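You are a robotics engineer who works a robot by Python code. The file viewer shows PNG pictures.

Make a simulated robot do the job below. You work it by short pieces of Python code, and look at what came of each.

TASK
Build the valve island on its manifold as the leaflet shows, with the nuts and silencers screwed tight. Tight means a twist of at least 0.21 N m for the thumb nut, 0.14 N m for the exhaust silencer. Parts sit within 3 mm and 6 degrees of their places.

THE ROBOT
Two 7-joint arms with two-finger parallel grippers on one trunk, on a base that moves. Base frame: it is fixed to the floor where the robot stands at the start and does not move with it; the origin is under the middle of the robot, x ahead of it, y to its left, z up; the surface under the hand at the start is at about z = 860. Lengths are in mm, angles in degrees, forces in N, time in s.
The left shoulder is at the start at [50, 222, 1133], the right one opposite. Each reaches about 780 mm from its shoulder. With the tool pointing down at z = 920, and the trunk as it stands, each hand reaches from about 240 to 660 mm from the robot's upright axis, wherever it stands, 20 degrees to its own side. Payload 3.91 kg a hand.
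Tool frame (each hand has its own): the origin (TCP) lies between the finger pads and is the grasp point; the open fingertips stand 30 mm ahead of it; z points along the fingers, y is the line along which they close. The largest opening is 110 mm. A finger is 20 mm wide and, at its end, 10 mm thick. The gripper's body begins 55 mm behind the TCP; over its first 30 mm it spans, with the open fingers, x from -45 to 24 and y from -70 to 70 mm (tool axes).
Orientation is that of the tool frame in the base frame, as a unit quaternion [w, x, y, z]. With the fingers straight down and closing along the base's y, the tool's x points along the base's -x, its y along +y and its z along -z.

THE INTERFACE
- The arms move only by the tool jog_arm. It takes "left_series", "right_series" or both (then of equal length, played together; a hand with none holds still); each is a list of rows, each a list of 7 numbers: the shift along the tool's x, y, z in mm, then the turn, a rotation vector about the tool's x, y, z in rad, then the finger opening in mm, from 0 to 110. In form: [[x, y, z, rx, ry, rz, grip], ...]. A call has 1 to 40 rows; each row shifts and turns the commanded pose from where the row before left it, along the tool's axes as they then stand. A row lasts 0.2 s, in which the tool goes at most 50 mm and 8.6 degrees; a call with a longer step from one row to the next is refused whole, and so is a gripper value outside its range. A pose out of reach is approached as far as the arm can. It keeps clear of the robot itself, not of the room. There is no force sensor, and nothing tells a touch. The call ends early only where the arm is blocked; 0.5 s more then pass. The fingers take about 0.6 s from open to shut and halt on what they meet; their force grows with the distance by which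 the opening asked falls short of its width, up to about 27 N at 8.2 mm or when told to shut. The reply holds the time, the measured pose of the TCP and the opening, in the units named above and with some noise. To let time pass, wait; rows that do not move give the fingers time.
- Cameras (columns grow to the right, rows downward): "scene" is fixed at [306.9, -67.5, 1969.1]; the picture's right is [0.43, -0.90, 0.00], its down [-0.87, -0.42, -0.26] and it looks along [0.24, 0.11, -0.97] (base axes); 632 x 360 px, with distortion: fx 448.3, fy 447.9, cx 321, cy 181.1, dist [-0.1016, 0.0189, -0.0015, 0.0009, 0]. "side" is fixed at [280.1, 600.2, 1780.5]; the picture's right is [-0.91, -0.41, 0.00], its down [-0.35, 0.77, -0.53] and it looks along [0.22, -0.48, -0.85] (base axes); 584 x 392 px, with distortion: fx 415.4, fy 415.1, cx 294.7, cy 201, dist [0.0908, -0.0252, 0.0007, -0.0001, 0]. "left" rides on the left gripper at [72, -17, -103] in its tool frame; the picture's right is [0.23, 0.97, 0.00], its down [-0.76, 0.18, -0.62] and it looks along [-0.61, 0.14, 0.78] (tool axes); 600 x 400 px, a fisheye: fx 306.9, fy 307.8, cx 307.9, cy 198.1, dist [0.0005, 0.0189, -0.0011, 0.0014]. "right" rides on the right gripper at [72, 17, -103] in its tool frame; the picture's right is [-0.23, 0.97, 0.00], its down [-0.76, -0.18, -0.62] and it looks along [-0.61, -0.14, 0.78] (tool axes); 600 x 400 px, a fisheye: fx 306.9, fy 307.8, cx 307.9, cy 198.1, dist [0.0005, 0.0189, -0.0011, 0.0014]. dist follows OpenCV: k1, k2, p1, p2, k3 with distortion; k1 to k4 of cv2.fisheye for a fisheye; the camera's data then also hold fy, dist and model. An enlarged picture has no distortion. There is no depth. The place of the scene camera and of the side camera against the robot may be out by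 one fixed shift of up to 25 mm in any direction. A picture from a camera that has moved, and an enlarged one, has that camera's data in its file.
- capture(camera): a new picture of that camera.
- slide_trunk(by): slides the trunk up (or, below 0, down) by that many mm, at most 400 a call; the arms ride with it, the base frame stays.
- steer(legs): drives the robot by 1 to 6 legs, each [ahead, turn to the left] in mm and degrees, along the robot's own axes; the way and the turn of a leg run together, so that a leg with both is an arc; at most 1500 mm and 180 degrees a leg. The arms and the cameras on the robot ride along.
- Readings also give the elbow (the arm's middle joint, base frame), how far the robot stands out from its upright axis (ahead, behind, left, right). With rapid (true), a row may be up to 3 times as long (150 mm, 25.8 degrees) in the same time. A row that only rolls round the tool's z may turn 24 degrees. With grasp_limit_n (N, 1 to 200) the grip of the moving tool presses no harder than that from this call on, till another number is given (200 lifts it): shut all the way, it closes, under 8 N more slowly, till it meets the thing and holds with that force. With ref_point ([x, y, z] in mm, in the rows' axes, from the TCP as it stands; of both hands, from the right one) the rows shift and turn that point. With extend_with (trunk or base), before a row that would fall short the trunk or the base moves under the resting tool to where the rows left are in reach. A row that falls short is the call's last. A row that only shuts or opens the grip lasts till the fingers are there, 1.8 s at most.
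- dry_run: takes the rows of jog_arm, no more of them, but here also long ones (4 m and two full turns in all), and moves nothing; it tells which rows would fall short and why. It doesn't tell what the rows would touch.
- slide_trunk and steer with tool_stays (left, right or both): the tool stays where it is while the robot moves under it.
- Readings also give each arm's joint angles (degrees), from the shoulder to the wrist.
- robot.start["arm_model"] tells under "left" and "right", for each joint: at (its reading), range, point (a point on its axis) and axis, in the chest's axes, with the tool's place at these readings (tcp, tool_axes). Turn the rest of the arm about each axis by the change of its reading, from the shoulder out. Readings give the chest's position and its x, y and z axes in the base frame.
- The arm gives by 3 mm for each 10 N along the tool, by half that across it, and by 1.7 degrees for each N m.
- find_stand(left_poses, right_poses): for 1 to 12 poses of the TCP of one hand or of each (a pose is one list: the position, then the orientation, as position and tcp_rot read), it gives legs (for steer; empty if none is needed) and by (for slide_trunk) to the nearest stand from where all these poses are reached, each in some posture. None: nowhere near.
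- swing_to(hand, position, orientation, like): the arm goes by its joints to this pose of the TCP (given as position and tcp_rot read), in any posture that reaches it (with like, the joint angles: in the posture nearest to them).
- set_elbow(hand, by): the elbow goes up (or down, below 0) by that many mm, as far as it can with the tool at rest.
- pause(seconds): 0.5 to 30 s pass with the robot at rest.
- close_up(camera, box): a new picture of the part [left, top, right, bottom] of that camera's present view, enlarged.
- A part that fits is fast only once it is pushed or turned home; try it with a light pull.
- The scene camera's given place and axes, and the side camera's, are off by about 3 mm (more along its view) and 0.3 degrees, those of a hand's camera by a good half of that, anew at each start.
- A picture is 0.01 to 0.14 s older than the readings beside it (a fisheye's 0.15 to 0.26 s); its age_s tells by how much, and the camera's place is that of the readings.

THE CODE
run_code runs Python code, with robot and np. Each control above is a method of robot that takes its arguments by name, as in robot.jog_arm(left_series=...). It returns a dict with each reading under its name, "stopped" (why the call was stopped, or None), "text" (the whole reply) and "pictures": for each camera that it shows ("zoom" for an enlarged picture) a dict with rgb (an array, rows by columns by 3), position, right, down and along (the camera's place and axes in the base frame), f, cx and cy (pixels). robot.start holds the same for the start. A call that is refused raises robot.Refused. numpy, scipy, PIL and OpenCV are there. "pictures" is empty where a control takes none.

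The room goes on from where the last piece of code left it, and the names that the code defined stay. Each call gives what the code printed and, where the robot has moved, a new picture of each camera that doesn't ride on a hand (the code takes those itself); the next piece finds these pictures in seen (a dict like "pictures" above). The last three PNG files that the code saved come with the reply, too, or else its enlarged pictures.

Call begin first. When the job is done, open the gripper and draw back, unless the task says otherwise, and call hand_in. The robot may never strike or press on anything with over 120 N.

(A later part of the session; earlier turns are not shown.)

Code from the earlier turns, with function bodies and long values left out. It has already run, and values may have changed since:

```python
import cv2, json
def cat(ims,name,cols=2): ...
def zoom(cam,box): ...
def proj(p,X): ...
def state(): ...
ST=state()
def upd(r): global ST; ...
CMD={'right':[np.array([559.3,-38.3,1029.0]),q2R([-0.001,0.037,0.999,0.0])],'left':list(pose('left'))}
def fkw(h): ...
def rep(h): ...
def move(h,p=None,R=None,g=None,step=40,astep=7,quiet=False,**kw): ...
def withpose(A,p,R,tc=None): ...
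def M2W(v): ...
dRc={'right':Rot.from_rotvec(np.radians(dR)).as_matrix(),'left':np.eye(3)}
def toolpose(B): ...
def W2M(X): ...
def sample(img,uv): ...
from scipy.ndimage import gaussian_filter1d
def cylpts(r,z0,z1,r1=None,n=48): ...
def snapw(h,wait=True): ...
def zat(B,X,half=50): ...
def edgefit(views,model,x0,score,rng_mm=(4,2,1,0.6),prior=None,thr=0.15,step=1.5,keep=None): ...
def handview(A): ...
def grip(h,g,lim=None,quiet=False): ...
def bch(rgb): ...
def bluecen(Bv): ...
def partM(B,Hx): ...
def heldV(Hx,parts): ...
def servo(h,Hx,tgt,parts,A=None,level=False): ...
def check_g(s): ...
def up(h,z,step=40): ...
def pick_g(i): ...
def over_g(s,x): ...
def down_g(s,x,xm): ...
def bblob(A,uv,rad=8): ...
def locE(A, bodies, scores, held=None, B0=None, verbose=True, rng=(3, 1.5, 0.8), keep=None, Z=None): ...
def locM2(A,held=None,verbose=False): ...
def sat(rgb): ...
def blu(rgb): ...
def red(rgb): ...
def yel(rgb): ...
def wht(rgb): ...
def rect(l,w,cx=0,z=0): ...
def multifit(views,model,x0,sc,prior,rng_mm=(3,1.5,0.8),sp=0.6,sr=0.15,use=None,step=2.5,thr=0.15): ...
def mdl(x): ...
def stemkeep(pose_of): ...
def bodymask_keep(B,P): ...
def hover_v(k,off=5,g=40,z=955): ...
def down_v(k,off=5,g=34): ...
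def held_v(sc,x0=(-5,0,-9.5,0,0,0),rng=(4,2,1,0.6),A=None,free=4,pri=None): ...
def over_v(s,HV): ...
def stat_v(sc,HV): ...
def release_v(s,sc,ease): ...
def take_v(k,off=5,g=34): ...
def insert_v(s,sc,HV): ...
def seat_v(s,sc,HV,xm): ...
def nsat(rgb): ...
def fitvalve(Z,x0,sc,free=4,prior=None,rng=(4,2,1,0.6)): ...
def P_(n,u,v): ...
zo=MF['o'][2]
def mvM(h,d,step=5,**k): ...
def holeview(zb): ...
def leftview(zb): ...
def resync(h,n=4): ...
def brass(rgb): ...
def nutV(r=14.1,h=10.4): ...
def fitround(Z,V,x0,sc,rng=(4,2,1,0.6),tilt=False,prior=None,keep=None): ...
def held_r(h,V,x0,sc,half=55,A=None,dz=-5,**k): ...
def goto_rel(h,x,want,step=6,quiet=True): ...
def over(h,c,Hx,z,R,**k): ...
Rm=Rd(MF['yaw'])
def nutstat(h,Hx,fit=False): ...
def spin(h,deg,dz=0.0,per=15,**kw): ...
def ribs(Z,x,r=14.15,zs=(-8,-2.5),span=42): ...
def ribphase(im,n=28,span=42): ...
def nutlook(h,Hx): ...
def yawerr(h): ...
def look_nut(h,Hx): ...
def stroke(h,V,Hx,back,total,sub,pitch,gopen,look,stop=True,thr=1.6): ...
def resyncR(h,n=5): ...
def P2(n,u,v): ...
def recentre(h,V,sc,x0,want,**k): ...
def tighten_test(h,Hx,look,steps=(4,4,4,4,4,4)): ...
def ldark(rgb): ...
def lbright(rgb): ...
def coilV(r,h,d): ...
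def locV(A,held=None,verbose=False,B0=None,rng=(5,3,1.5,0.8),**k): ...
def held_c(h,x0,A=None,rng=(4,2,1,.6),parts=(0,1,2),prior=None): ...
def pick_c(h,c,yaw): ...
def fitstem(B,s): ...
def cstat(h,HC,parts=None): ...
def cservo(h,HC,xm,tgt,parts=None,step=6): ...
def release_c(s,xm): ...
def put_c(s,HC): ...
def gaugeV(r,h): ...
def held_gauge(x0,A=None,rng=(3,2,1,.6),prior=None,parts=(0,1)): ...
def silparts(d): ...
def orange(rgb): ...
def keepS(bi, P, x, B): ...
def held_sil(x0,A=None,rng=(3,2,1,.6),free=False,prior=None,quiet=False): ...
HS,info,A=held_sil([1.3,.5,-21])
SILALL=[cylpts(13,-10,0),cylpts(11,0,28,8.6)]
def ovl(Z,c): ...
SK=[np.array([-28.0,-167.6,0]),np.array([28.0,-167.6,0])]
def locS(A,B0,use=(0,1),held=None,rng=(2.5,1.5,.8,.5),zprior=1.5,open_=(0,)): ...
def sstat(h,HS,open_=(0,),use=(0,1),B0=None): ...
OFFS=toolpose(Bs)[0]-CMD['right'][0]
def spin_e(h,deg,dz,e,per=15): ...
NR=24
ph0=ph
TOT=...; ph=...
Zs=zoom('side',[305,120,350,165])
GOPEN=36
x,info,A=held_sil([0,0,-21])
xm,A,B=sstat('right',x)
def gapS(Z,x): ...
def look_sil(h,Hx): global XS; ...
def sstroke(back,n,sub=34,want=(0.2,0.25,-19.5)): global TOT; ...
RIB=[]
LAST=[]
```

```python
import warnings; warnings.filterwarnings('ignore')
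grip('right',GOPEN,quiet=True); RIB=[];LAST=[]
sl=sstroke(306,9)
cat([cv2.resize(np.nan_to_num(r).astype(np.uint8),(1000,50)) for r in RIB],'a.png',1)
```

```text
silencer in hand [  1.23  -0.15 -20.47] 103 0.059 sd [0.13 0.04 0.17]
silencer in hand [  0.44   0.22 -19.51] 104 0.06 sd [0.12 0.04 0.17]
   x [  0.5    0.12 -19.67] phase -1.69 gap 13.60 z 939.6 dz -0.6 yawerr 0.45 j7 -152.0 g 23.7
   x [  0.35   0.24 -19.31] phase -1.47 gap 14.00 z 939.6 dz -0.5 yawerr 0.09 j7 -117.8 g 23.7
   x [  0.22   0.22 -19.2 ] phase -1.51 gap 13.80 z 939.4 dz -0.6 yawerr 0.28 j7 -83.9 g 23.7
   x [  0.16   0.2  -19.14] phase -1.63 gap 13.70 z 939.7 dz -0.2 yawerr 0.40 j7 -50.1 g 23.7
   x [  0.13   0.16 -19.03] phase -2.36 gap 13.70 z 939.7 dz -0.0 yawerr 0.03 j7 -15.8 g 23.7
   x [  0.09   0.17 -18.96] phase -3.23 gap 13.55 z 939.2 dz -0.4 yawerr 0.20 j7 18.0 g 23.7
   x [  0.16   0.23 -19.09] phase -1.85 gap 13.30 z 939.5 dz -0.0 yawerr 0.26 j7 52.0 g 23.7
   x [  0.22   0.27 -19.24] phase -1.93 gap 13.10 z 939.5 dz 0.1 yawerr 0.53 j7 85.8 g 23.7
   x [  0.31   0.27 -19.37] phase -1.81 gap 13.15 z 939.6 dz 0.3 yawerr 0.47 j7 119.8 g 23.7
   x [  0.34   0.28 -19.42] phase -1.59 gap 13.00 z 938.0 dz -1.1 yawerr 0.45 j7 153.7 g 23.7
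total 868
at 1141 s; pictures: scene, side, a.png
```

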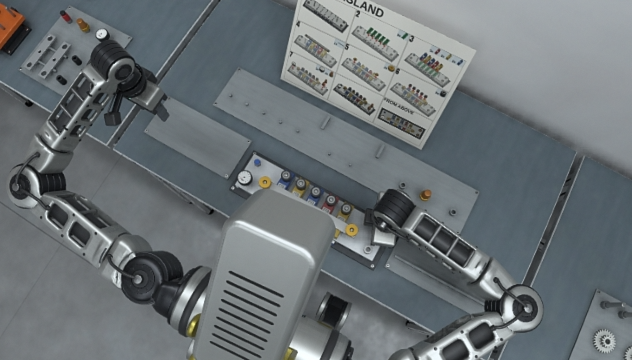

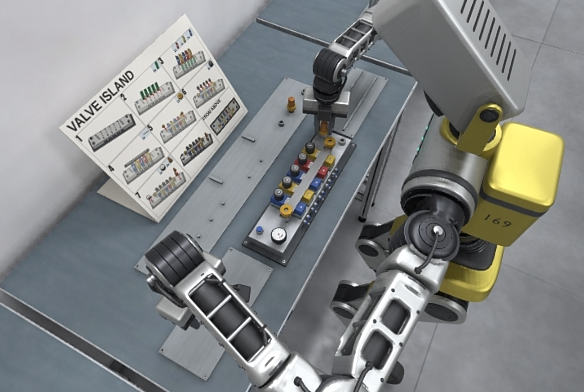

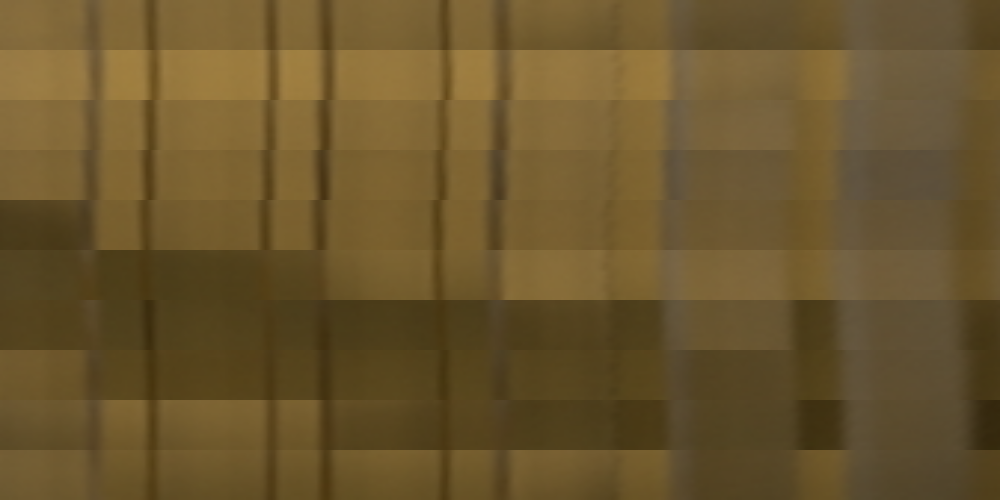

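```python
grip('right',GOPEN,quiet=True); RIB=[];LAST=[]
sl=sstroke(306,9)
cat([cv2.resize(np.nan_to_num(r).astype(np.uint8),(1000,50)) for r in RIB],'a.png',1)
```

```text
silencer in hand [ -0.11   0.43 -21.42] 102 0.05 sd [0.1  0.03 0.15]
silencer in hand [ -0.15   0.32 -19.52] 103 0.051 sd [0.1  0.03 0.15]
   x [ -0.11   0.18 -19.61] phase 7.41 gap 12.90 z 938.7 dz 1.5 yawerr 0.55 j7 -152.3 g 24.0
   x [ -0.1    0.21 -19.63] phase -7.23 gap 13.00 z 939.0 dz 1.9 yawerr 0.21 j7 -118.0 g 24.0
   x [ -0.11   0.25 -19.6 ] phase -6.98 gap 12.85 z 938.5 dz 1.5 yawerr 0.39 j7 -84.1 g 24.0
   x [ -0.18   0.32 -19.42] phase -6.50 gap 12.75 z 939.0 dz 2.2 yawerr 0.29 j7 -49.9 g 24.0
   x [ -0.15   0.24 -19.49] phase -7.14 gap 12.65 z 938.5 dz 1.8 yawerr 0.52 j7 -16.1 g 24.0
   x [ -0.23   0.29 -19.34] phase 6.04 gap 12.60 z 938.1 dz 1.4 yawerr 0.45 j7 17.9 g 24.0
   SLIP -1.82 total 1038
at 1156 s; pictures: scene, side, a.png
```

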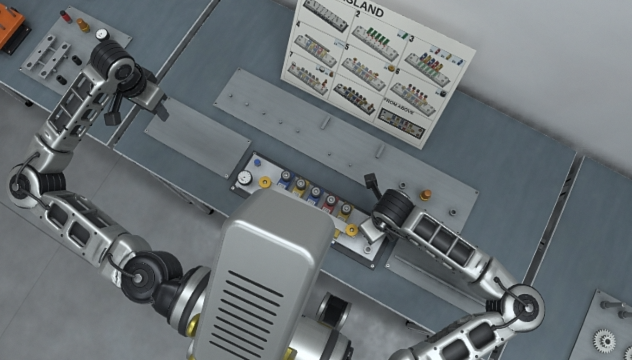

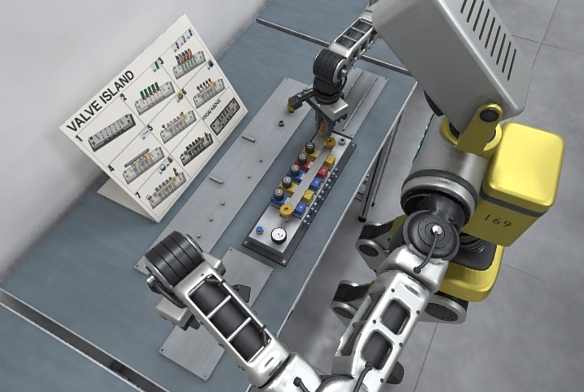

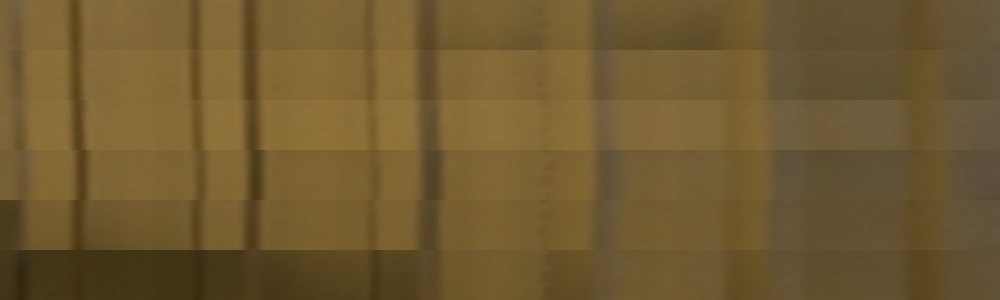

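```python
def scont(n,sub=34,thr=2.4):
    global TOT
    Hx=XS.copy(); ph0=ribphase(RIB[-1],NR)
    for k in range(n):
        spin('right',sub,-1.25*sub/360); TOT+=sub; ph=look_sil('right',Hx)
        dp=(ph-ph0+7.5)%15-7.5; ph0=ph
        if abs(dp)>thr: print('   SLIP',round(dp,2),'total',TOT); return True
    print('total',TOT); return False
sl=scont(4)
cat([cv2.resize(np.nan_to_num(r).astype(np.uint8),(1000,50)) for r in RIB],'a.png',1)
```

```text
x [ -0.18   0.25 -19.47] phase 6.95 gap 12.20 z 938.5 dz 2.0 yawerr 1.09 j7 51.3 g 24.0
   x [ -0.27   0.28 -19.95] phase 0.44 gap 12.10 z 939.7 dz 3.3 yawerr 1.10 j7 85.3 g 24.0
   SLIP -6.51 total 1106
at 1160 s; pictures: scene, side, a.png
```

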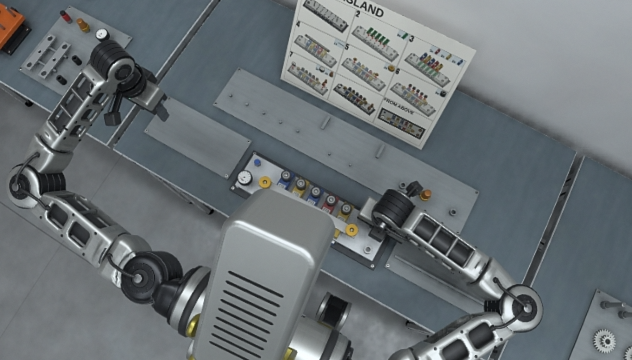

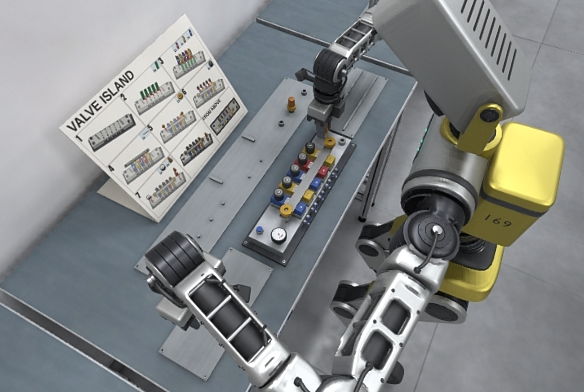

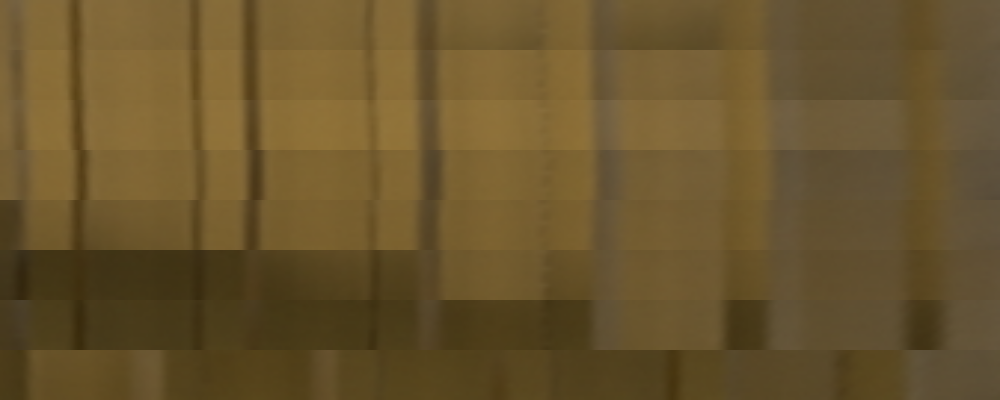

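```python
j=ST['right_joint angles'][6]; e=yawerr('right'); grip('right',GOPEN,quiet=True); upd(state()); print('release: j7',j,'->',ST['right_joint angles'][6],'yawerr',e,yawerr('right'))
spin('right',-190,per=22.5)
x,info,A=held_sil([0,0,-20]); want=(0.2,0.25,-19.5)
if np.abs(x[:2]-want[:2]).max()>0.6 or abs(x[2]-want[2])>1.2:
    goto_rel('right',x,want,step=2); x,info,A=held_sil(want)
RIB=[];LAST=[]
TOT+=tighten_test('right',x,look_sil,steps=(3,3,3,3,3,3))
cat([cv2.resize(np.nan_to_num(r).astype(np.uint8),(1000,50)) for r in RIB],'a.png',1)
```

```text
release: j7 85.3 -> 85.8 yawerr 1.1005971105756487 0.5285302872693933
silencer in hand [ -0.16   1.57 -19.85] 102 0.048 sd [0.1  0.03 0.15]
silencer in hand [  0.27   0.45 -19.01] 104 0.042 sd [0.1  0.03 0.15]
   x [  0.28   0.2  -19.05] phase 6.95 gap 12.45 z 938.5 dz 2.4 yawerr 0.50 j7 -104.0 g 23.6
   x [  0.4    0.21 -18.97] phase -6.22 gap 12.40 z 938.3 dz 2.2 yawerr 1.09 j7 -101.6 g 23.6
   x [  0.12   0.27 -18.93] phase -3.63 gap 12.30 z 938.8 dz 2.7 yawerr 1.23 j7 -98.8 g 23.6
   x [  0.38   0.21 -19.58] phase -0.54 gap 12.25 z 938.7 dz 2.7 yawerr 1.25 j7 -95.8 g 23.6
   x [ -0.07   0.2  -18.93] phase 1.37 gap 12.25 z 939.1 dz 3.1 yawerr 1.04 j7 -92.5 g 23.6
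   x [  0.47   0.07 -19.67] phase 5.49 gap 12.35 z 939.5 dz 3.5 yawerr 0.69 j7 -89.2 g 23.7
   x [ -0.03   0.24 -19.18] phase -7.05 gap 12.35 z 939.5 dz 3.5 yawerr 0.93 j7 -86.5 g 23.7
yaw error before 0.50 loaded 0.93 released 0.35 | fk loaded 0.94 released 0.44 | j7 -86.5 -> -85.8
at 1174 s; pictures: scene, side, a.png
```

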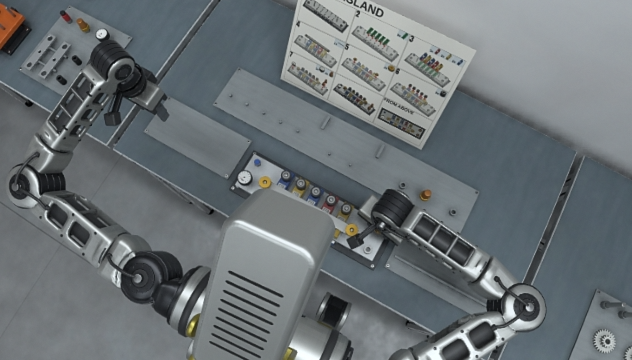

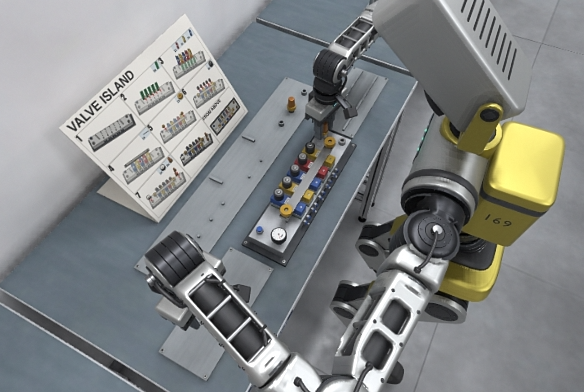

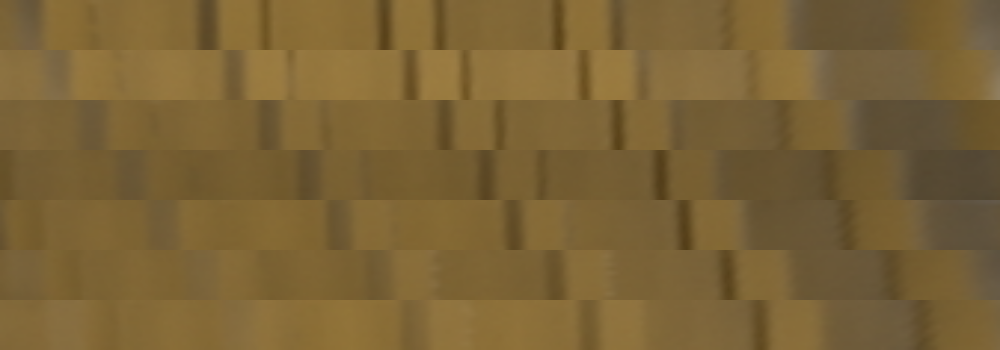

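```python
move('right',CMD['right'][0],Rm,quiet=True)
x,info,A=held_sil([0,0,-19.5]); xm,A,B=sstat('right',x); SIL1=xm.copy()
up('right',CMD['right'][0][2]+45,8); up('right',1020,25)
move('right',[646.0,-192.4,1020],Rm,g=42,quiet=True); move('right',[646.0,-192.4,975],quiet=True); move('right',[646.0,-192.4,952],step=10)
x,info,A=held_sil([0,0,-60],rng=(5,3,2,1,.6))
goto_rel('right',x,[0,0.25,-32]); x1,info1,A=held_sil([0,0,-32])
cat(info['ims']+info1['ims'],'a.png')
```

```text
silencer in hand [  0.58  -0.73 -19.3 ] 104 0.043 sd [0.11 0.04 0.15]
  part [  28.22 -168.61   19.78] vis-cmd [-0.96 -0.27  0.12] read dz 2.5 fk dz 3.0 120 0.024
r cmd [ 646.  -192.4  952. ] ypr -3.6 -0.0 0.0 d [-0.2  0.8  1.6] fk [-0.97 -0.14  3.41] dr [-0.11  0.    0.74] g 41.8 q [  87   41  -84   92  -92   94 -126] cz 1135.4
silencer in hand [  0.53  -0.41 -65.53] 91 0.077 sd [0.13 0.04 0.26]
silencer in hand [  0.11  -1.84 -30.69] 101 0.057 sd [0.11 0.04 0.18]
at 1184 s; pictures: scene, side, a.png
```

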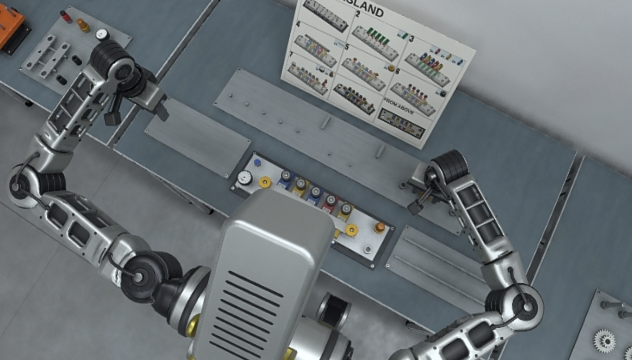

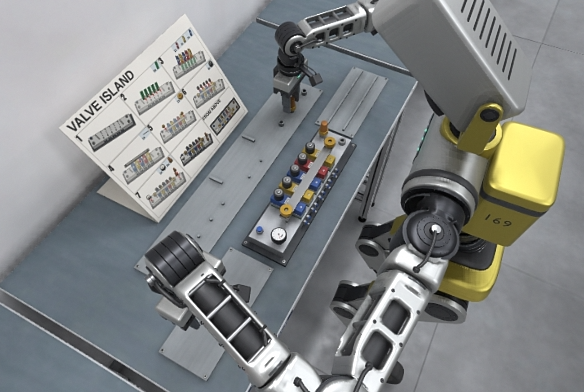

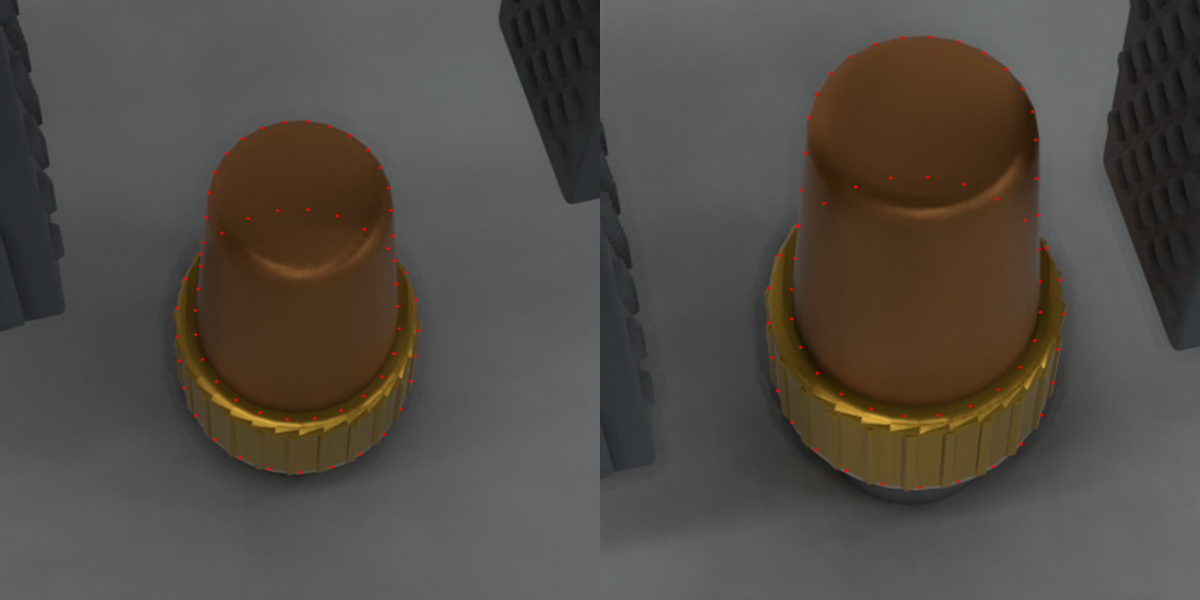

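```python
want=np.array([0.1,0.25,-20.0])
goto_rel('right',x1,[0.1,0.25,-24],step=3); x2,info2,A=held_sil([0,0,-24])
goto_rel('right',x2,want,step=2); x2,info2,A=held_sil(want)
if np.abs(x2[:2]-want[:2]).max()>0.6:
    goto_rel('right',x2,want,step=2); x2,info2,A=held_sil(want)
assert np.abs(x2-want).max()<1.6
grip('right',0,6); grip('right',0,200); x3,info3,A=held_sil(x2)
for d in (4,6,12):
    move('right',CMD['right'][0]+[0,0,d],step=2,quiet=True); x3,info3,A=held_sil(x3)
up('right',1030,20)
HS,info,A=held_sil(x3)
cat(info['ims']+[A['rgb'][::-1,::-1]],'a.png')
```

```text
silencer in hand [ -0.44   1.05 -23.83] 103 0.041 sd [0.1  0.04 0.16]
silencer in hand [  0.15  -0.15 -20.23] 104 0.039 sd [0.1  0.04 0.15]
grip 24.3
grip 23.9
silencer in hand [  0.1    0.12 -20.37] 43 0.033 sd [0.14 0.05 0.2 ]
silencer in hand [  0.11   0.13 -20.41] 44 0.037 sd [0.14 0.05 0.2 ]
silencer in hand [  0.12   0.13 -20.42] 43 0.029 sd [0.14 0.05 0.2 ]
silencer in hand [  0.19   0.13 -20.5 ] 44 0.027 sd [0.13 0.04 0.19]
silencer in hand [  0.09   0.19 -20.35] 43 0.035 sd [0.13 0.04 0.19]
at 1196 s; pictures: scene, side, a.png
```

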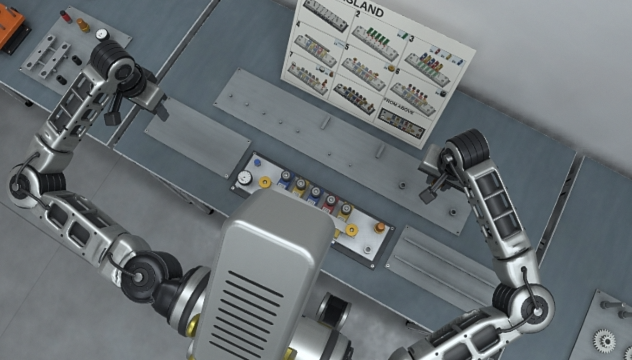

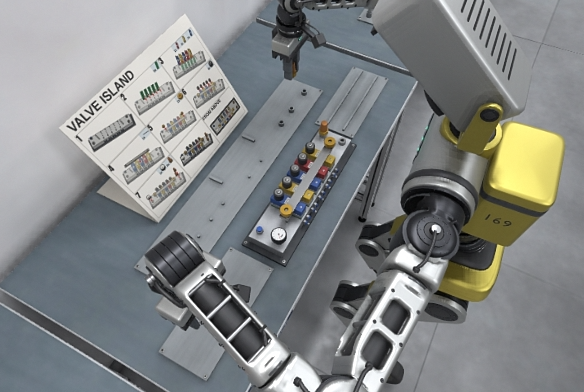

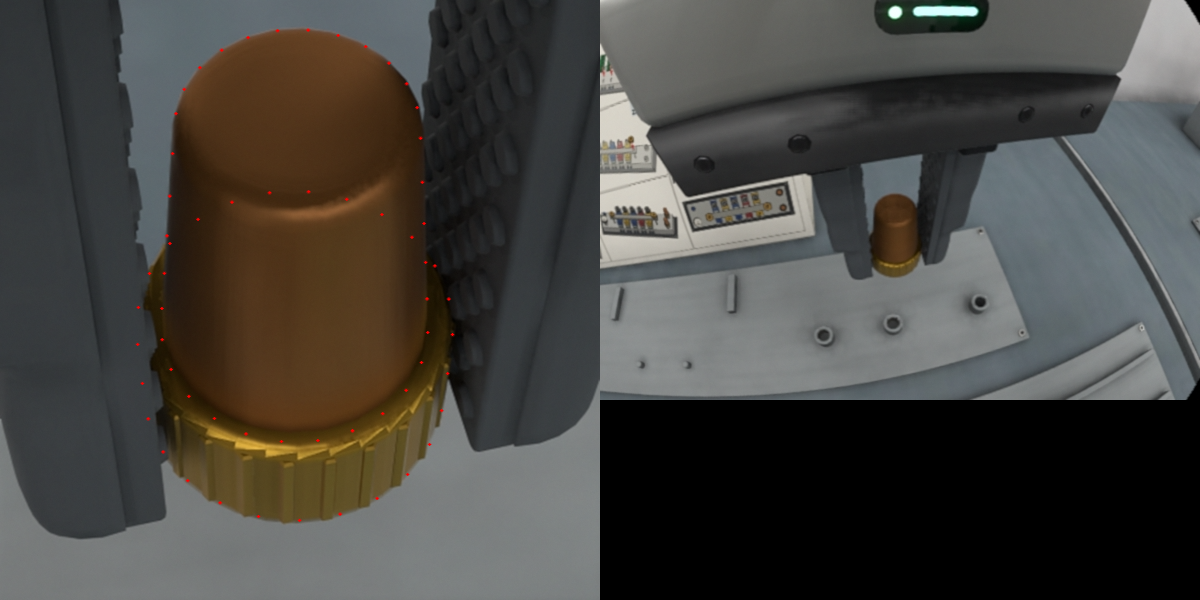

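```python
c=M2W(np.array([-28,-167.6,0]))
over('right',c,HS,1030,Rm,quiet=True); over('right',c,HS,zo+88,Rm,step=12)
HS,info,A=held_sil(HS)
SILW=[V+[28.2,-168,21] for V in SILALL]
xm,A,B=cstat('right',HS,SILALL)
def locF(A,B0,ring=False,rng=(2.5,1.5,.8,.5),zprior=0.3):
    p0,Rr=toolpose(B0); bodies=[cylpts(10,-2,9.6)+SK[0]];scs=[lbright];tags=['sil']
    if ring: bodies+=[cylpts(5.5,10,10.01)+SK[0],cylpts(9.55,10,10.01)+SK[0]]; scs+=[ldark,lbright]; tags+=['in','out']
    Z=zat(B0,M2W(SK[0]+[0,0,8]),40); Wb=[M2W(V) for V in bodies]
    m=cv2.dilate((orange(Z['rgb'])>0.35).astype(np.uint8),np.ones((21,21),np.uint8)).astype(np.float32)
    def kp(bi,P,x,Bv):
        Q=W2M(P+x); ok=np.nan_to_num(sample(m,proj(Bv,P)[:,None,:])[:,0],nan=1)<0.01
        if tags[bi]=='sil': ok&=(Q[:,2]<3)
        else: ok&=Q[:,0]<SK[0][0]+1
        return ok
    x,info=edgefit([Z],lambda y:[V-y for V in Wb],np.zeros(3),scs,rng,prior=[3,3,zprior],keep=kp,step=0.6,thr=0.06)
    Bn=withpose(A,p0+x,Rr); Bn['info']=info; info['x']=x; return Bn
ims=[]
for ring in (False,True):
    Bf=locF(A,B,ring); print(ring,partM(Bf,np.r_[HS,0,0,0])[:3],Bf['info']['n'],Bf['info']['med']); ims+=Bf['info']['ims']
cat(ims+[A['rgb'][::-1,::-1]],'a.png',3)
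```

```text
r cmd [ 461.89 -118.37  985.08] ypr -3.6 -0.0 0.0 d [-0.39 -1.63  3.62] fk [-2.41 -0.84  2.93] dr [-0.11  0.    0.74] g 23.9 q [ 90  41 -81 132 -83  97 -86] cz 1135.5
silencer in hand [  0.19   0.01 -20.55] 40 0.054 sd [0.16 0.06 0.23]
  part [ -30.03 -167.53   69.07] tcp vis-cmd [-2.12  0.43  1.63] read dz 3.8 162 0.28
False [ -29.95 -167.53   69.1 ] 60 0.06115241743178018
True [ -29.89 -167.53   68.88] 107 0.09788774850226155
at 1200 s; pictures: scene, side, a.png
```

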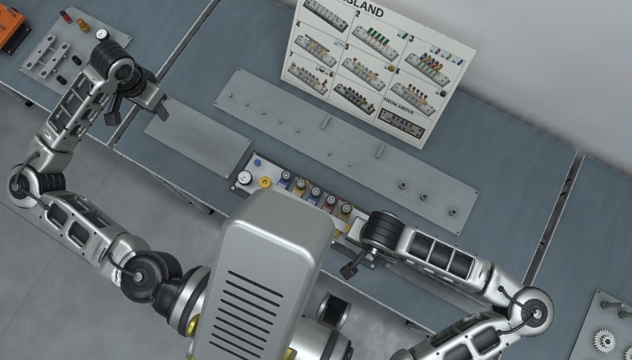

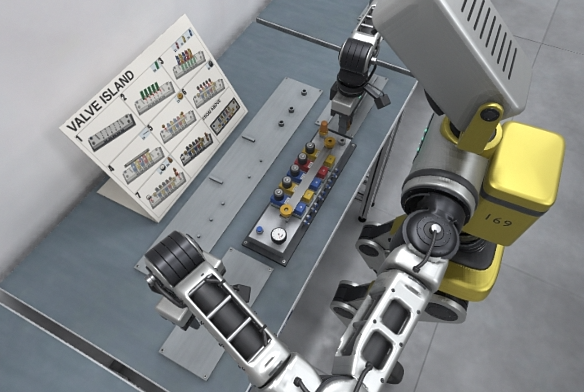

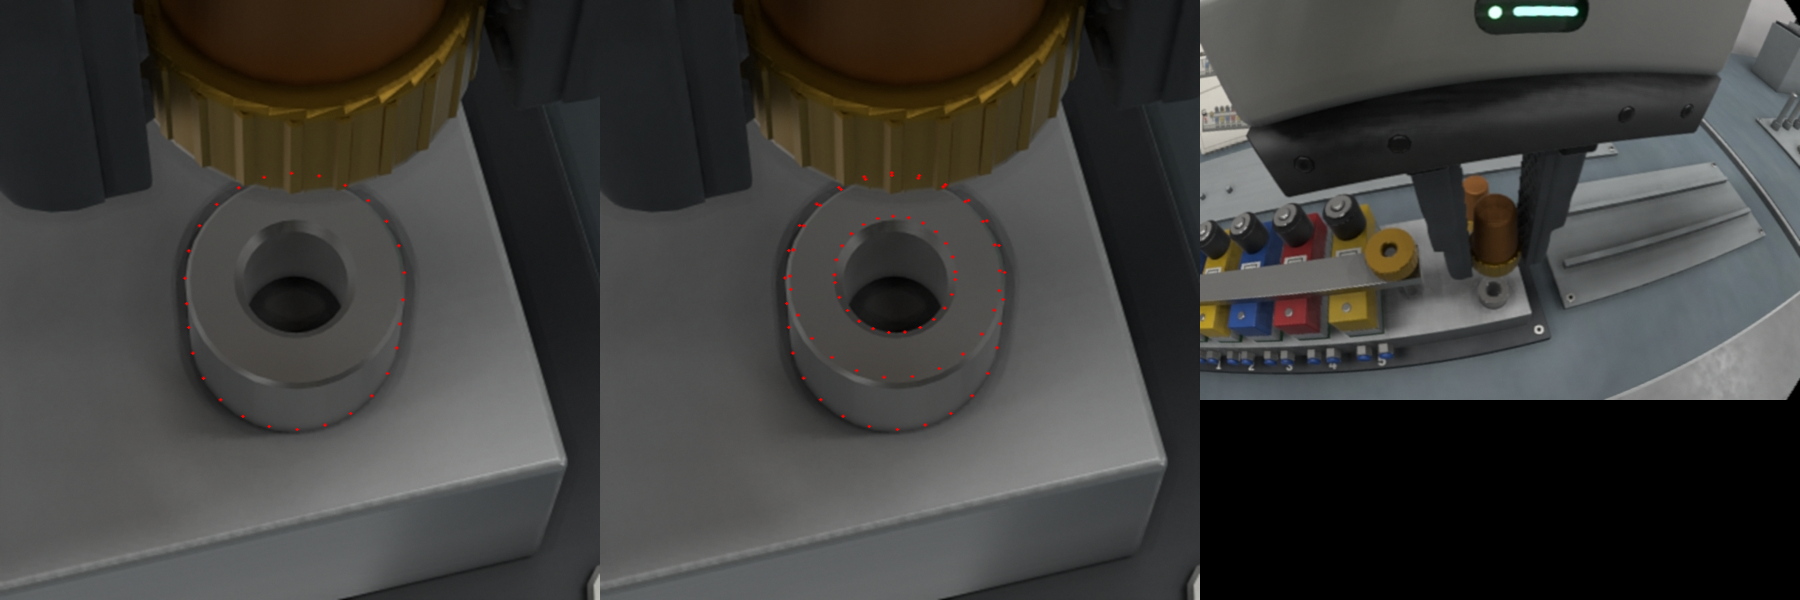

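```python
def fstat(h,HS):
    A=snapw(h); B0=withpose(A,A['cmd'][0]+OFFS,dRc[h]@A['cmd'][1]); Bv=locV(A,[V+HS[:3] for V in SILALL],B0=B0); xv=partM(Bv,np.r_[HS,0,0,0])[:3]
    B=locF(A,Bv); xm=partM(B,np.r_[HS,0,0,0])[:3]; OFFS[:]=toolpose(Bv)[0]-CMD[h][0]
    print('  part',xm,'locV',xv,'vis-cmd',OFFS,'fk dz %.1f'%(fkw(h)[0][2]-CMD[h][0][2]),B['info']['n'],round(B['info']['med'],3),Bv['info']['n']); return xm,A,B
OFFS=toolpose(B)[0]-CMD['right'][0]
TF=np.array([-28.1,-167.6]); xm=partM(Bf,np.r_[HS,0,0,0])[:3]; ims=[]
for z,st in ((48,5),(38,3),(33,1.5),(30,1.0)):
    d=np.r_[TF,z]-xm; d[:2]*=0.75
    mvM('right',d,st,quiet=True); xm,A,B=fstat('right',HS); ims+=B['info']['ims']
cat(ims,'a.png')
```

```text
part [ -28.32 -167.41   46.72] locV [ -28.49 -166.67   46.59] vis-cmd [-1.86  1.31  0.03] fk dz 2.5 60 0.053 153
  part [ -27.38 -168.1    38.38] locV [ -27.77 -167.27   38.22] vis-cmd [-1.34  0.79  0.37] fk dz 2.3 60 0.05 110
  part [ -28.15 -166.64   32.48] locV [ -28.52 -166.18   32.46] vis-cmd [-1.51  1.53 -0.01] fk dz 2.0 55 0.031 102
  part [ -27.88 -167.63   30.01] locV [ -28.2  -166.59   29.95] vis-cmd [-1.2   1.81 -0.03] fk dz 2.3 48 0.018 85
at 1206 s; pictures: scene, side, a.png
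```

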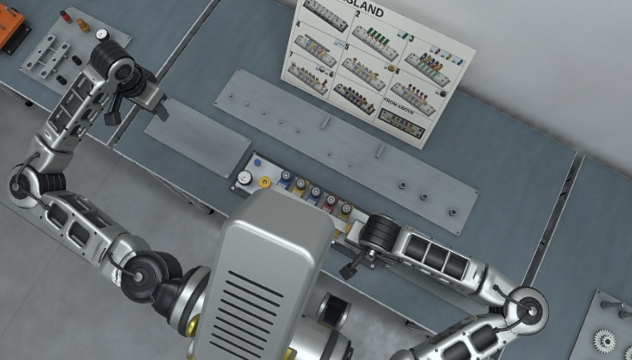

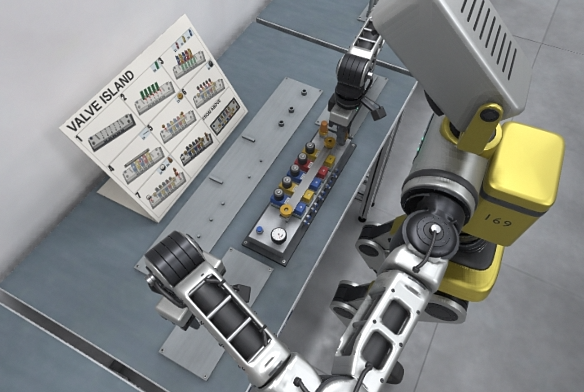

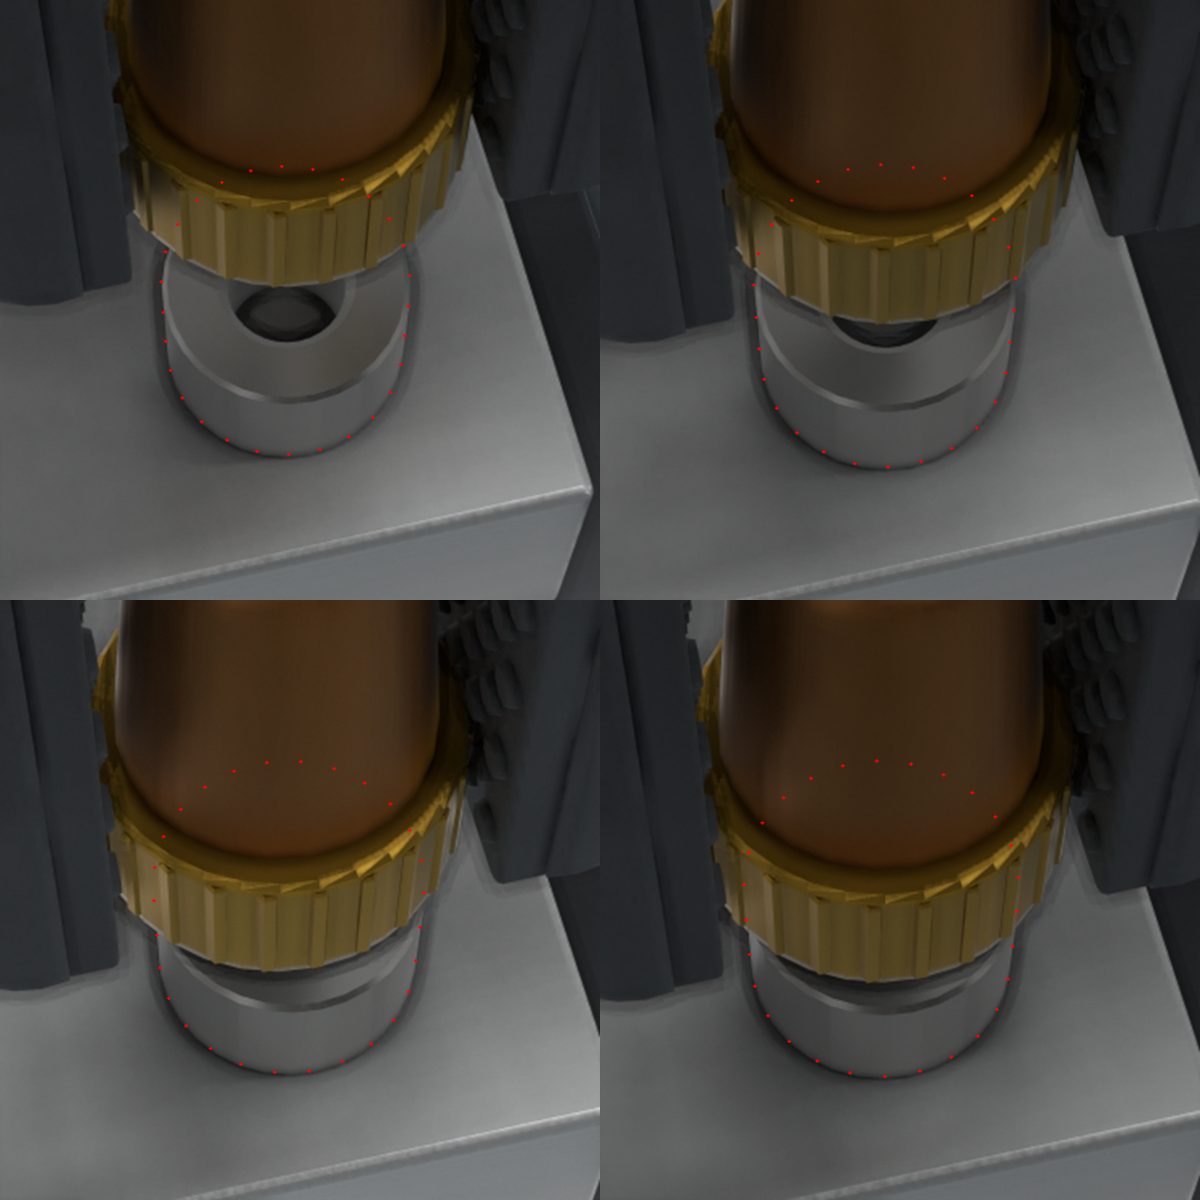

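```python
for k in range(7):
    mvM('right',[0,0,-1.5],0.75,quiet=True); xm,A,B=fstat('right',HS)
    x,info,_=held_sil(HS,A,quiet=True); dzf=fkw('right')[0][2]-CMD['right'][0][2]; print('     slip',x-HS,'gap',gapS(info['Z'],x))
    if dzf>4.4: break
Zs=zoom('side',[315,120,360,165])
cat(B['info']['ims']+[Zs['rgb']],'a.png',2)
```

```text
part [ -27.82 -167.64   28.56] locV [ -28.2  -166.59   28.5 ] vis-cmd [-1.2   1.81  0.02] fk dz 2.5 44 0.018 80
     slip [0.02 0.11 0.01] gap 17.50000000000025
  part [ -28.09 -167.87   26.65] locV [ -28.45 -166.61   26.62] vis-cmd [-1.45  1.8  -0.37] fk dz 2.3 39 0.017 77
     slip [-0.01  0.12  0.11] gap 17.800000000000253
  part [ -28.05 -167.83   25.07] locV [ -28.44 -166.49   25.03] vis-cmd [-1.43  1.92 -0.46] fk dz 2.0 37 0.018 74
     slip [-0.05  0.13  0.15] gap 16.700000000000237
  part [ -27.32 -168.1    22.76] locV [ -27.77 -166.67   22.72] vis-cmd [-0.77  1.71 -1.27] fk dz 1.7 35 0.017 72
     slip [-0.    0.12 -0.03] gap 16.20000000000023
  part [ -27.3  -168.14   22.67] locV [ -27.79 -166.61   22.64] vis-cmd [-0.78  1.76  0.15] fk dz 3.0 35 0.015 71
     slip [ 0.01  0.11 -0.05] gap 16.20000000000023
  part [ -27.23 -168.15   22.5 ] locV [ -27.67 -166.51   22.47] vis-cmd [-0.66  1.85  1.48] fk dz 4.5 35 0.018 71
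     slip [-0.01  0.11 -0.02] gap 16.20000000000023
at 1213 s; pictures: scene, side, a.png
```

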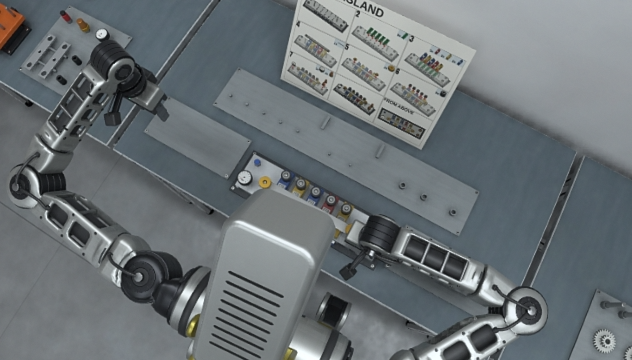

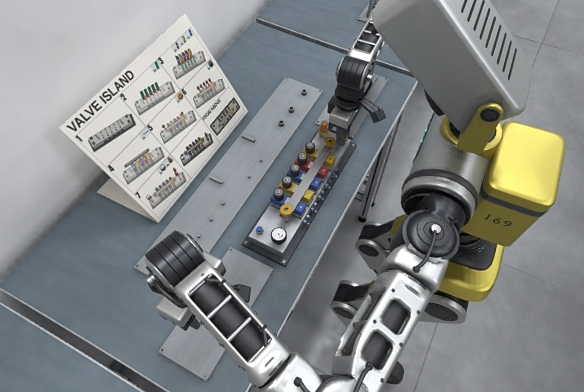

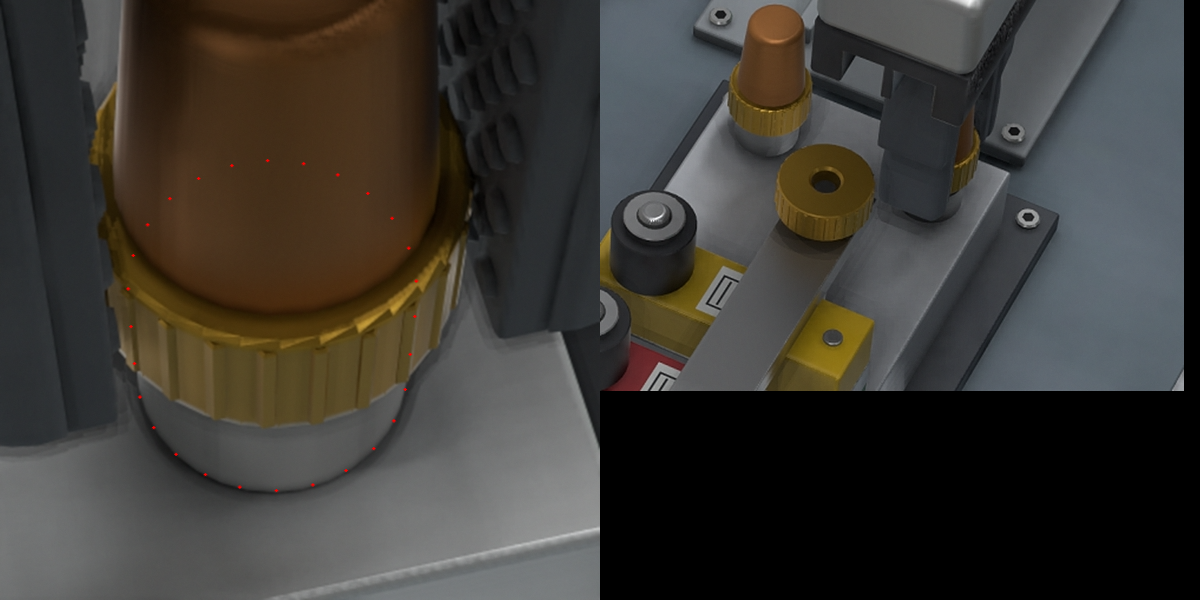

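```python
mvM('right',[0.6,-0.2,0],1,quiet=True)
RIB=[];LAST=[];TOT=0; look_sil('right',HS)
sl=scont(7)
cat([cv2.resize(np.nan_to_num(r).astype(np.uint8),(1000,50)) for r in RIB],'a.png',1)
```

```text
x [  0.17   0.13 -20.56] phase -2.73 gap 16.10 z 943.1 dz 4.5 yawerr 0.74 j7 -86.8 g 23.9
   x [  0.17   0.16 -20.54] phase -1.54 gap 15.95 z 943.9 dz 5.4 yawerr 0.88 j7 -53.0 g 23.9
   x [  0.08   0.19 -20.33] phase -2.18 gap 16.05 z 942.6 dz 4.2 yawerr 0.73 j7 -18.9 g 23.9
   x [  0.01   0.21 -20.14] phase -2.34 gap 16.05 z 942.8 dz 4.5 yawerr 0.65 j7 15.2 g 23.9
   x [  0.08   0.23 -20.26] phase -2.64 gap 15.85 z 943.2 dz 5.0 yawerr 0.82 j7 48.6 g 23.9
   x [  0.11   0.29 -20.24] phase -2.02 gap 15.75 z 942.7 dz 4.7 yawerr 0.71 j7 82.9 g 23.9
   x [  0.18   0.31 -20.37] phase -1.74 gap 15.50 z 941.2 dz 3.3 yawerr 0.53 j7 117.2 g 23.9
   x [  0.33   0.29 -20.71] phase -1.60 gap 15.05 z 941.2 dz 3.4 yawerr 0.42 j7 151.4 g 23.9
total 238
at 1224 s; pictures: scene, side, a.png
```

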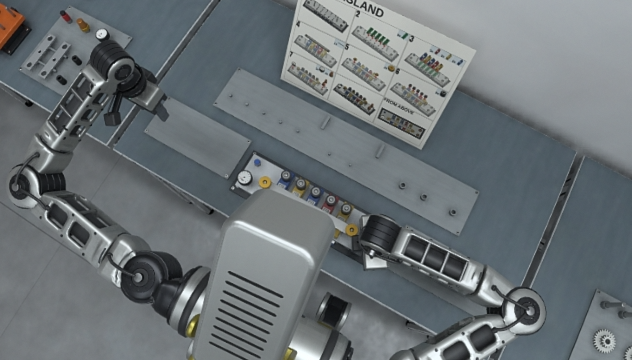

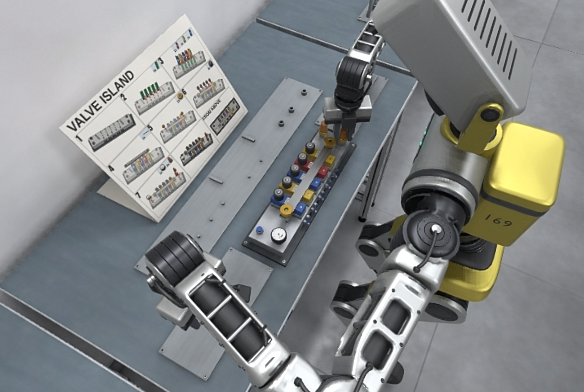

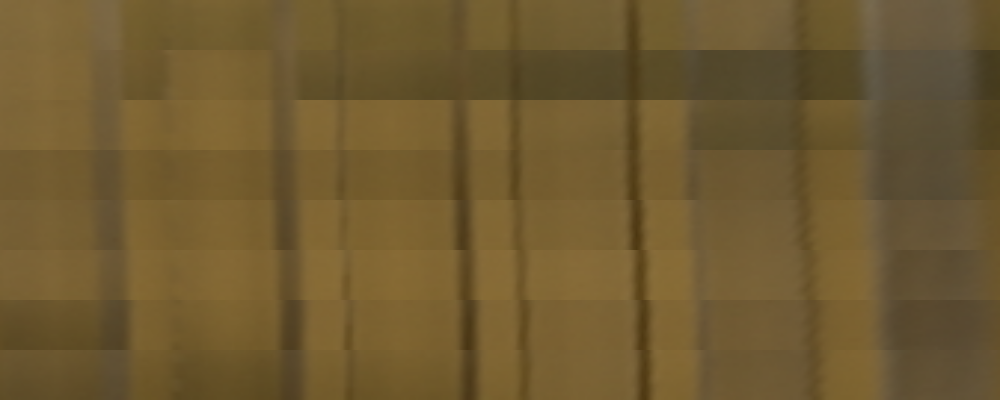

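```python
GOPEN=35
def sstroke(back,n,sub=34,want=(0.2,0.25,-19.5)):
    if back: spin('right',-back,per=22.5)
    x,info,A=held_sil([0,0,-20]); want=np.array(want)
    assert info['med']<0.12 and np.abs(x-want).max()<3.5
    if np.abs(x[:2]-want[:2]).max()>0.6 or abs(x[2]-want[2])>1.2:
        goto_rel('right',x,want,step=2); x,info,A=held_sil(want)
    grip('right',0,200,quiet=True); look_sil('right',x); return scont(n,sub)
mvM('right',[0,0,1.0],1,quiet=True)
grip('right',GOPEN,quiet=True); RIB=[];LAST=[]
sl=sstroke(306,9)
cat([cv2.resize(np.nan_to_num(r).astype(np.uint8),(1000,50)) for r in RIB],'a.png',1)
```

```text
silencer in hand [ -0.36   0.07 -20.08] 104 0.045 sd [0.1  0.03 0.15]
   x [ -0.3    0.19 -20.14] phase 6.60 gap 15.10 z 942.2 dz 3.4 yawerr 0.85 j7 -154.6 g 23.8
   x [ -0.25   0.13 -20.26] phase 6.60 gap 15.05 z 942.0 dz 3.3 yawerr 0.23 j7 -120.4 g 23.8
   x [ -0.34   0.19 -20.  ] phase -7.48 gap 15.25 z 941.2 dz 2.7 yawerr 0.51 j7 -86.4 g 23.8
   x [ -0.37   0.2  -19.95] phase -7.33 gap 14.95 z 941.1 dz 2.7 yawerr 0.88 j7 -53.0 g 23.8
   x [ -0.47   0.23 -19.73] phase -7.38 gap 15.10 z 941.1 dz 2.8 yawerr 0.47 j7 -18.6 g 23.8
   x [ -0.47   0.19 -19.73] phase 7.11 gap 15.00 z 941.0 dz 2.7 yawerr 0.81 j7 15.1 g 23.8
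   x [ -0.52   0.24 -19.61] phase 7.12 gap 14.95 z 940.6 dz 2.5 yawerr 0.71 j7 49.0 g 23.8
   x [ -0.56   0.32 -19.64] phase -7.04 gap 14.85 z 940.7 dz 2.8 yawerr 0.94 j7 83.0 g 23.8
   x [ -0.54   0.36 -19.85] phase -6.40 gap 14.50 z 940.7 dz 2.8 yawerr 0.53 j7 117.5 g 23.8
   x [ -0.56   0.39 -19.82] phase -5.99 gap 14.15 z 940.5 dz 2.8 yawerr 0.78 j7 151.2 g 23.8
total 544
at 1244 s; pictures: scene, side, a.png
```

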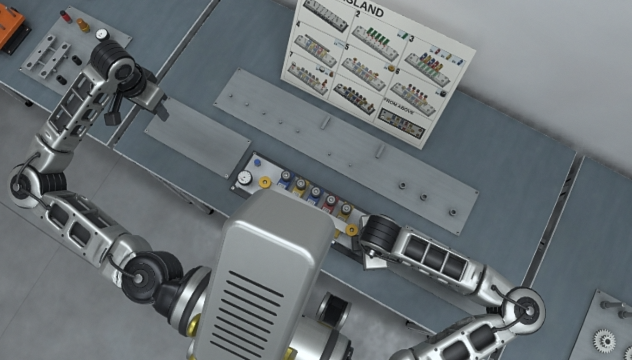

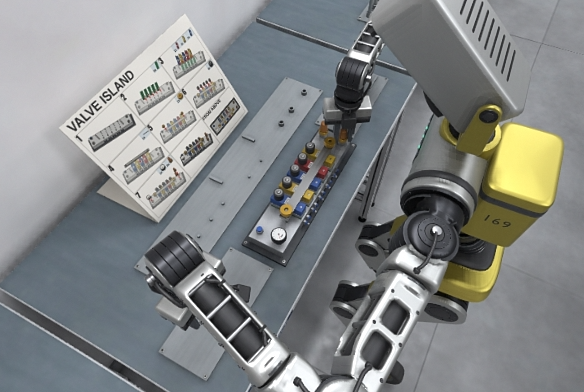

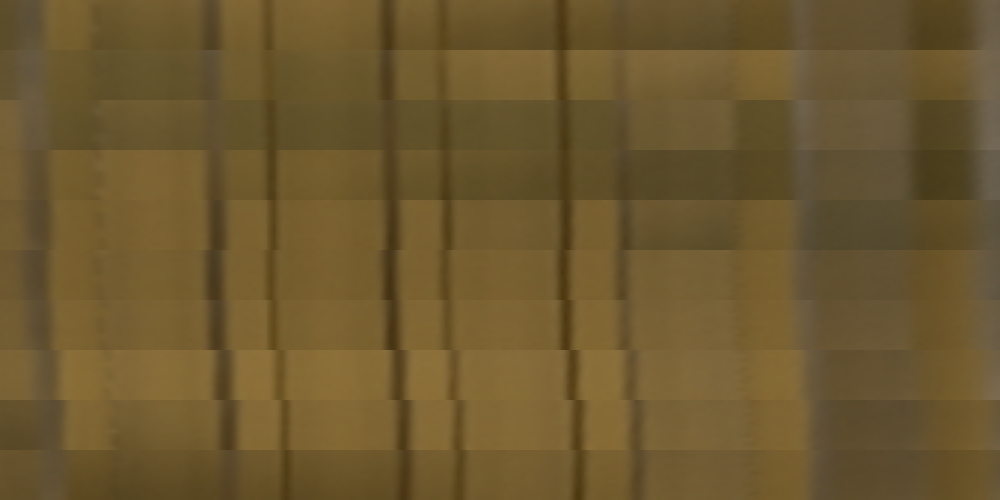

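```python
grip('right',GOPEN,quiet=True); RIB=[];LAST=[]
sl=sstroke(306,9)
cat([cv2.resize(np.nan_to_num(r).astype(np.uint8),(1000,50)) for r in RIB],'a.png',1)
```

```text
silencer in hand [  0.37  -0.58 -20.58] 104 0.083 sd [0.14 0.04 0.18]
silencer in hand [  0.26   0.83 -19.67] 102 0.075 sd [0.15 0.04 0.19]
   x [  0.35   0.17 -19.78] phase 1.62 gap 13.85 z 939.8 dz 3.2 yawerr 0.95 j7 -155.1 g 23.8
   x [  0.38   0.2  -19.84] phase 1.68 gap 13.65 z 940.4 dz 3.9 yawerr 1.18 j7 -121.5 g 23.8
   x [  0.41   0.14 -19.85] phase 1.82 gap 13.70 z 940.3 dz 3.9 yawerr 0.85 j7 -87.2 g 23.8
   x [  0.38   0.12 -19.83] phase 1.95 gap 13.60 z 940.2 dz 3.9 yawerr 1.13 j7 -53.3 g 23.8
   x [  0.2    0.12 -19.41] phase 1.56 gap 13.85 z 939.7 dz 3.5 yawerr 0.98 j7 -19.1 g 23.8
   x [  0.06   0.1  -19.15] phase 1.04 gap 13.80 z 940.0 dz 4.0 yawerr 0.81 j7 15.0 g 23.8
   x [  0.01   0.25 -19.09] phase 1.29 gap 13.70 z 940.3 dz 4.3 yawerr 0.93 j7 48.8 g 23.8
   x [ -0.04   0.35 -19.07] phase 1.99 gap 13.65 z 940.1 dz 4.3 yawerr 0.71 j7 83.0 g 23.8
   x [ -0.01   0.42 -19.21] phase 2.39 gap 13.40 z 940.2 dz 4.5 yawerr 0.78 j7 116.8 g 23.8
   x [  0.21   0.41 -19.7 ] phase 2.38 gap 12.80 z 939.7 dz 4.1 yawerr 0.68 j7 151.2 g 23.8
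total 850
at 1266 s; pictures: scene, side, a.png
```

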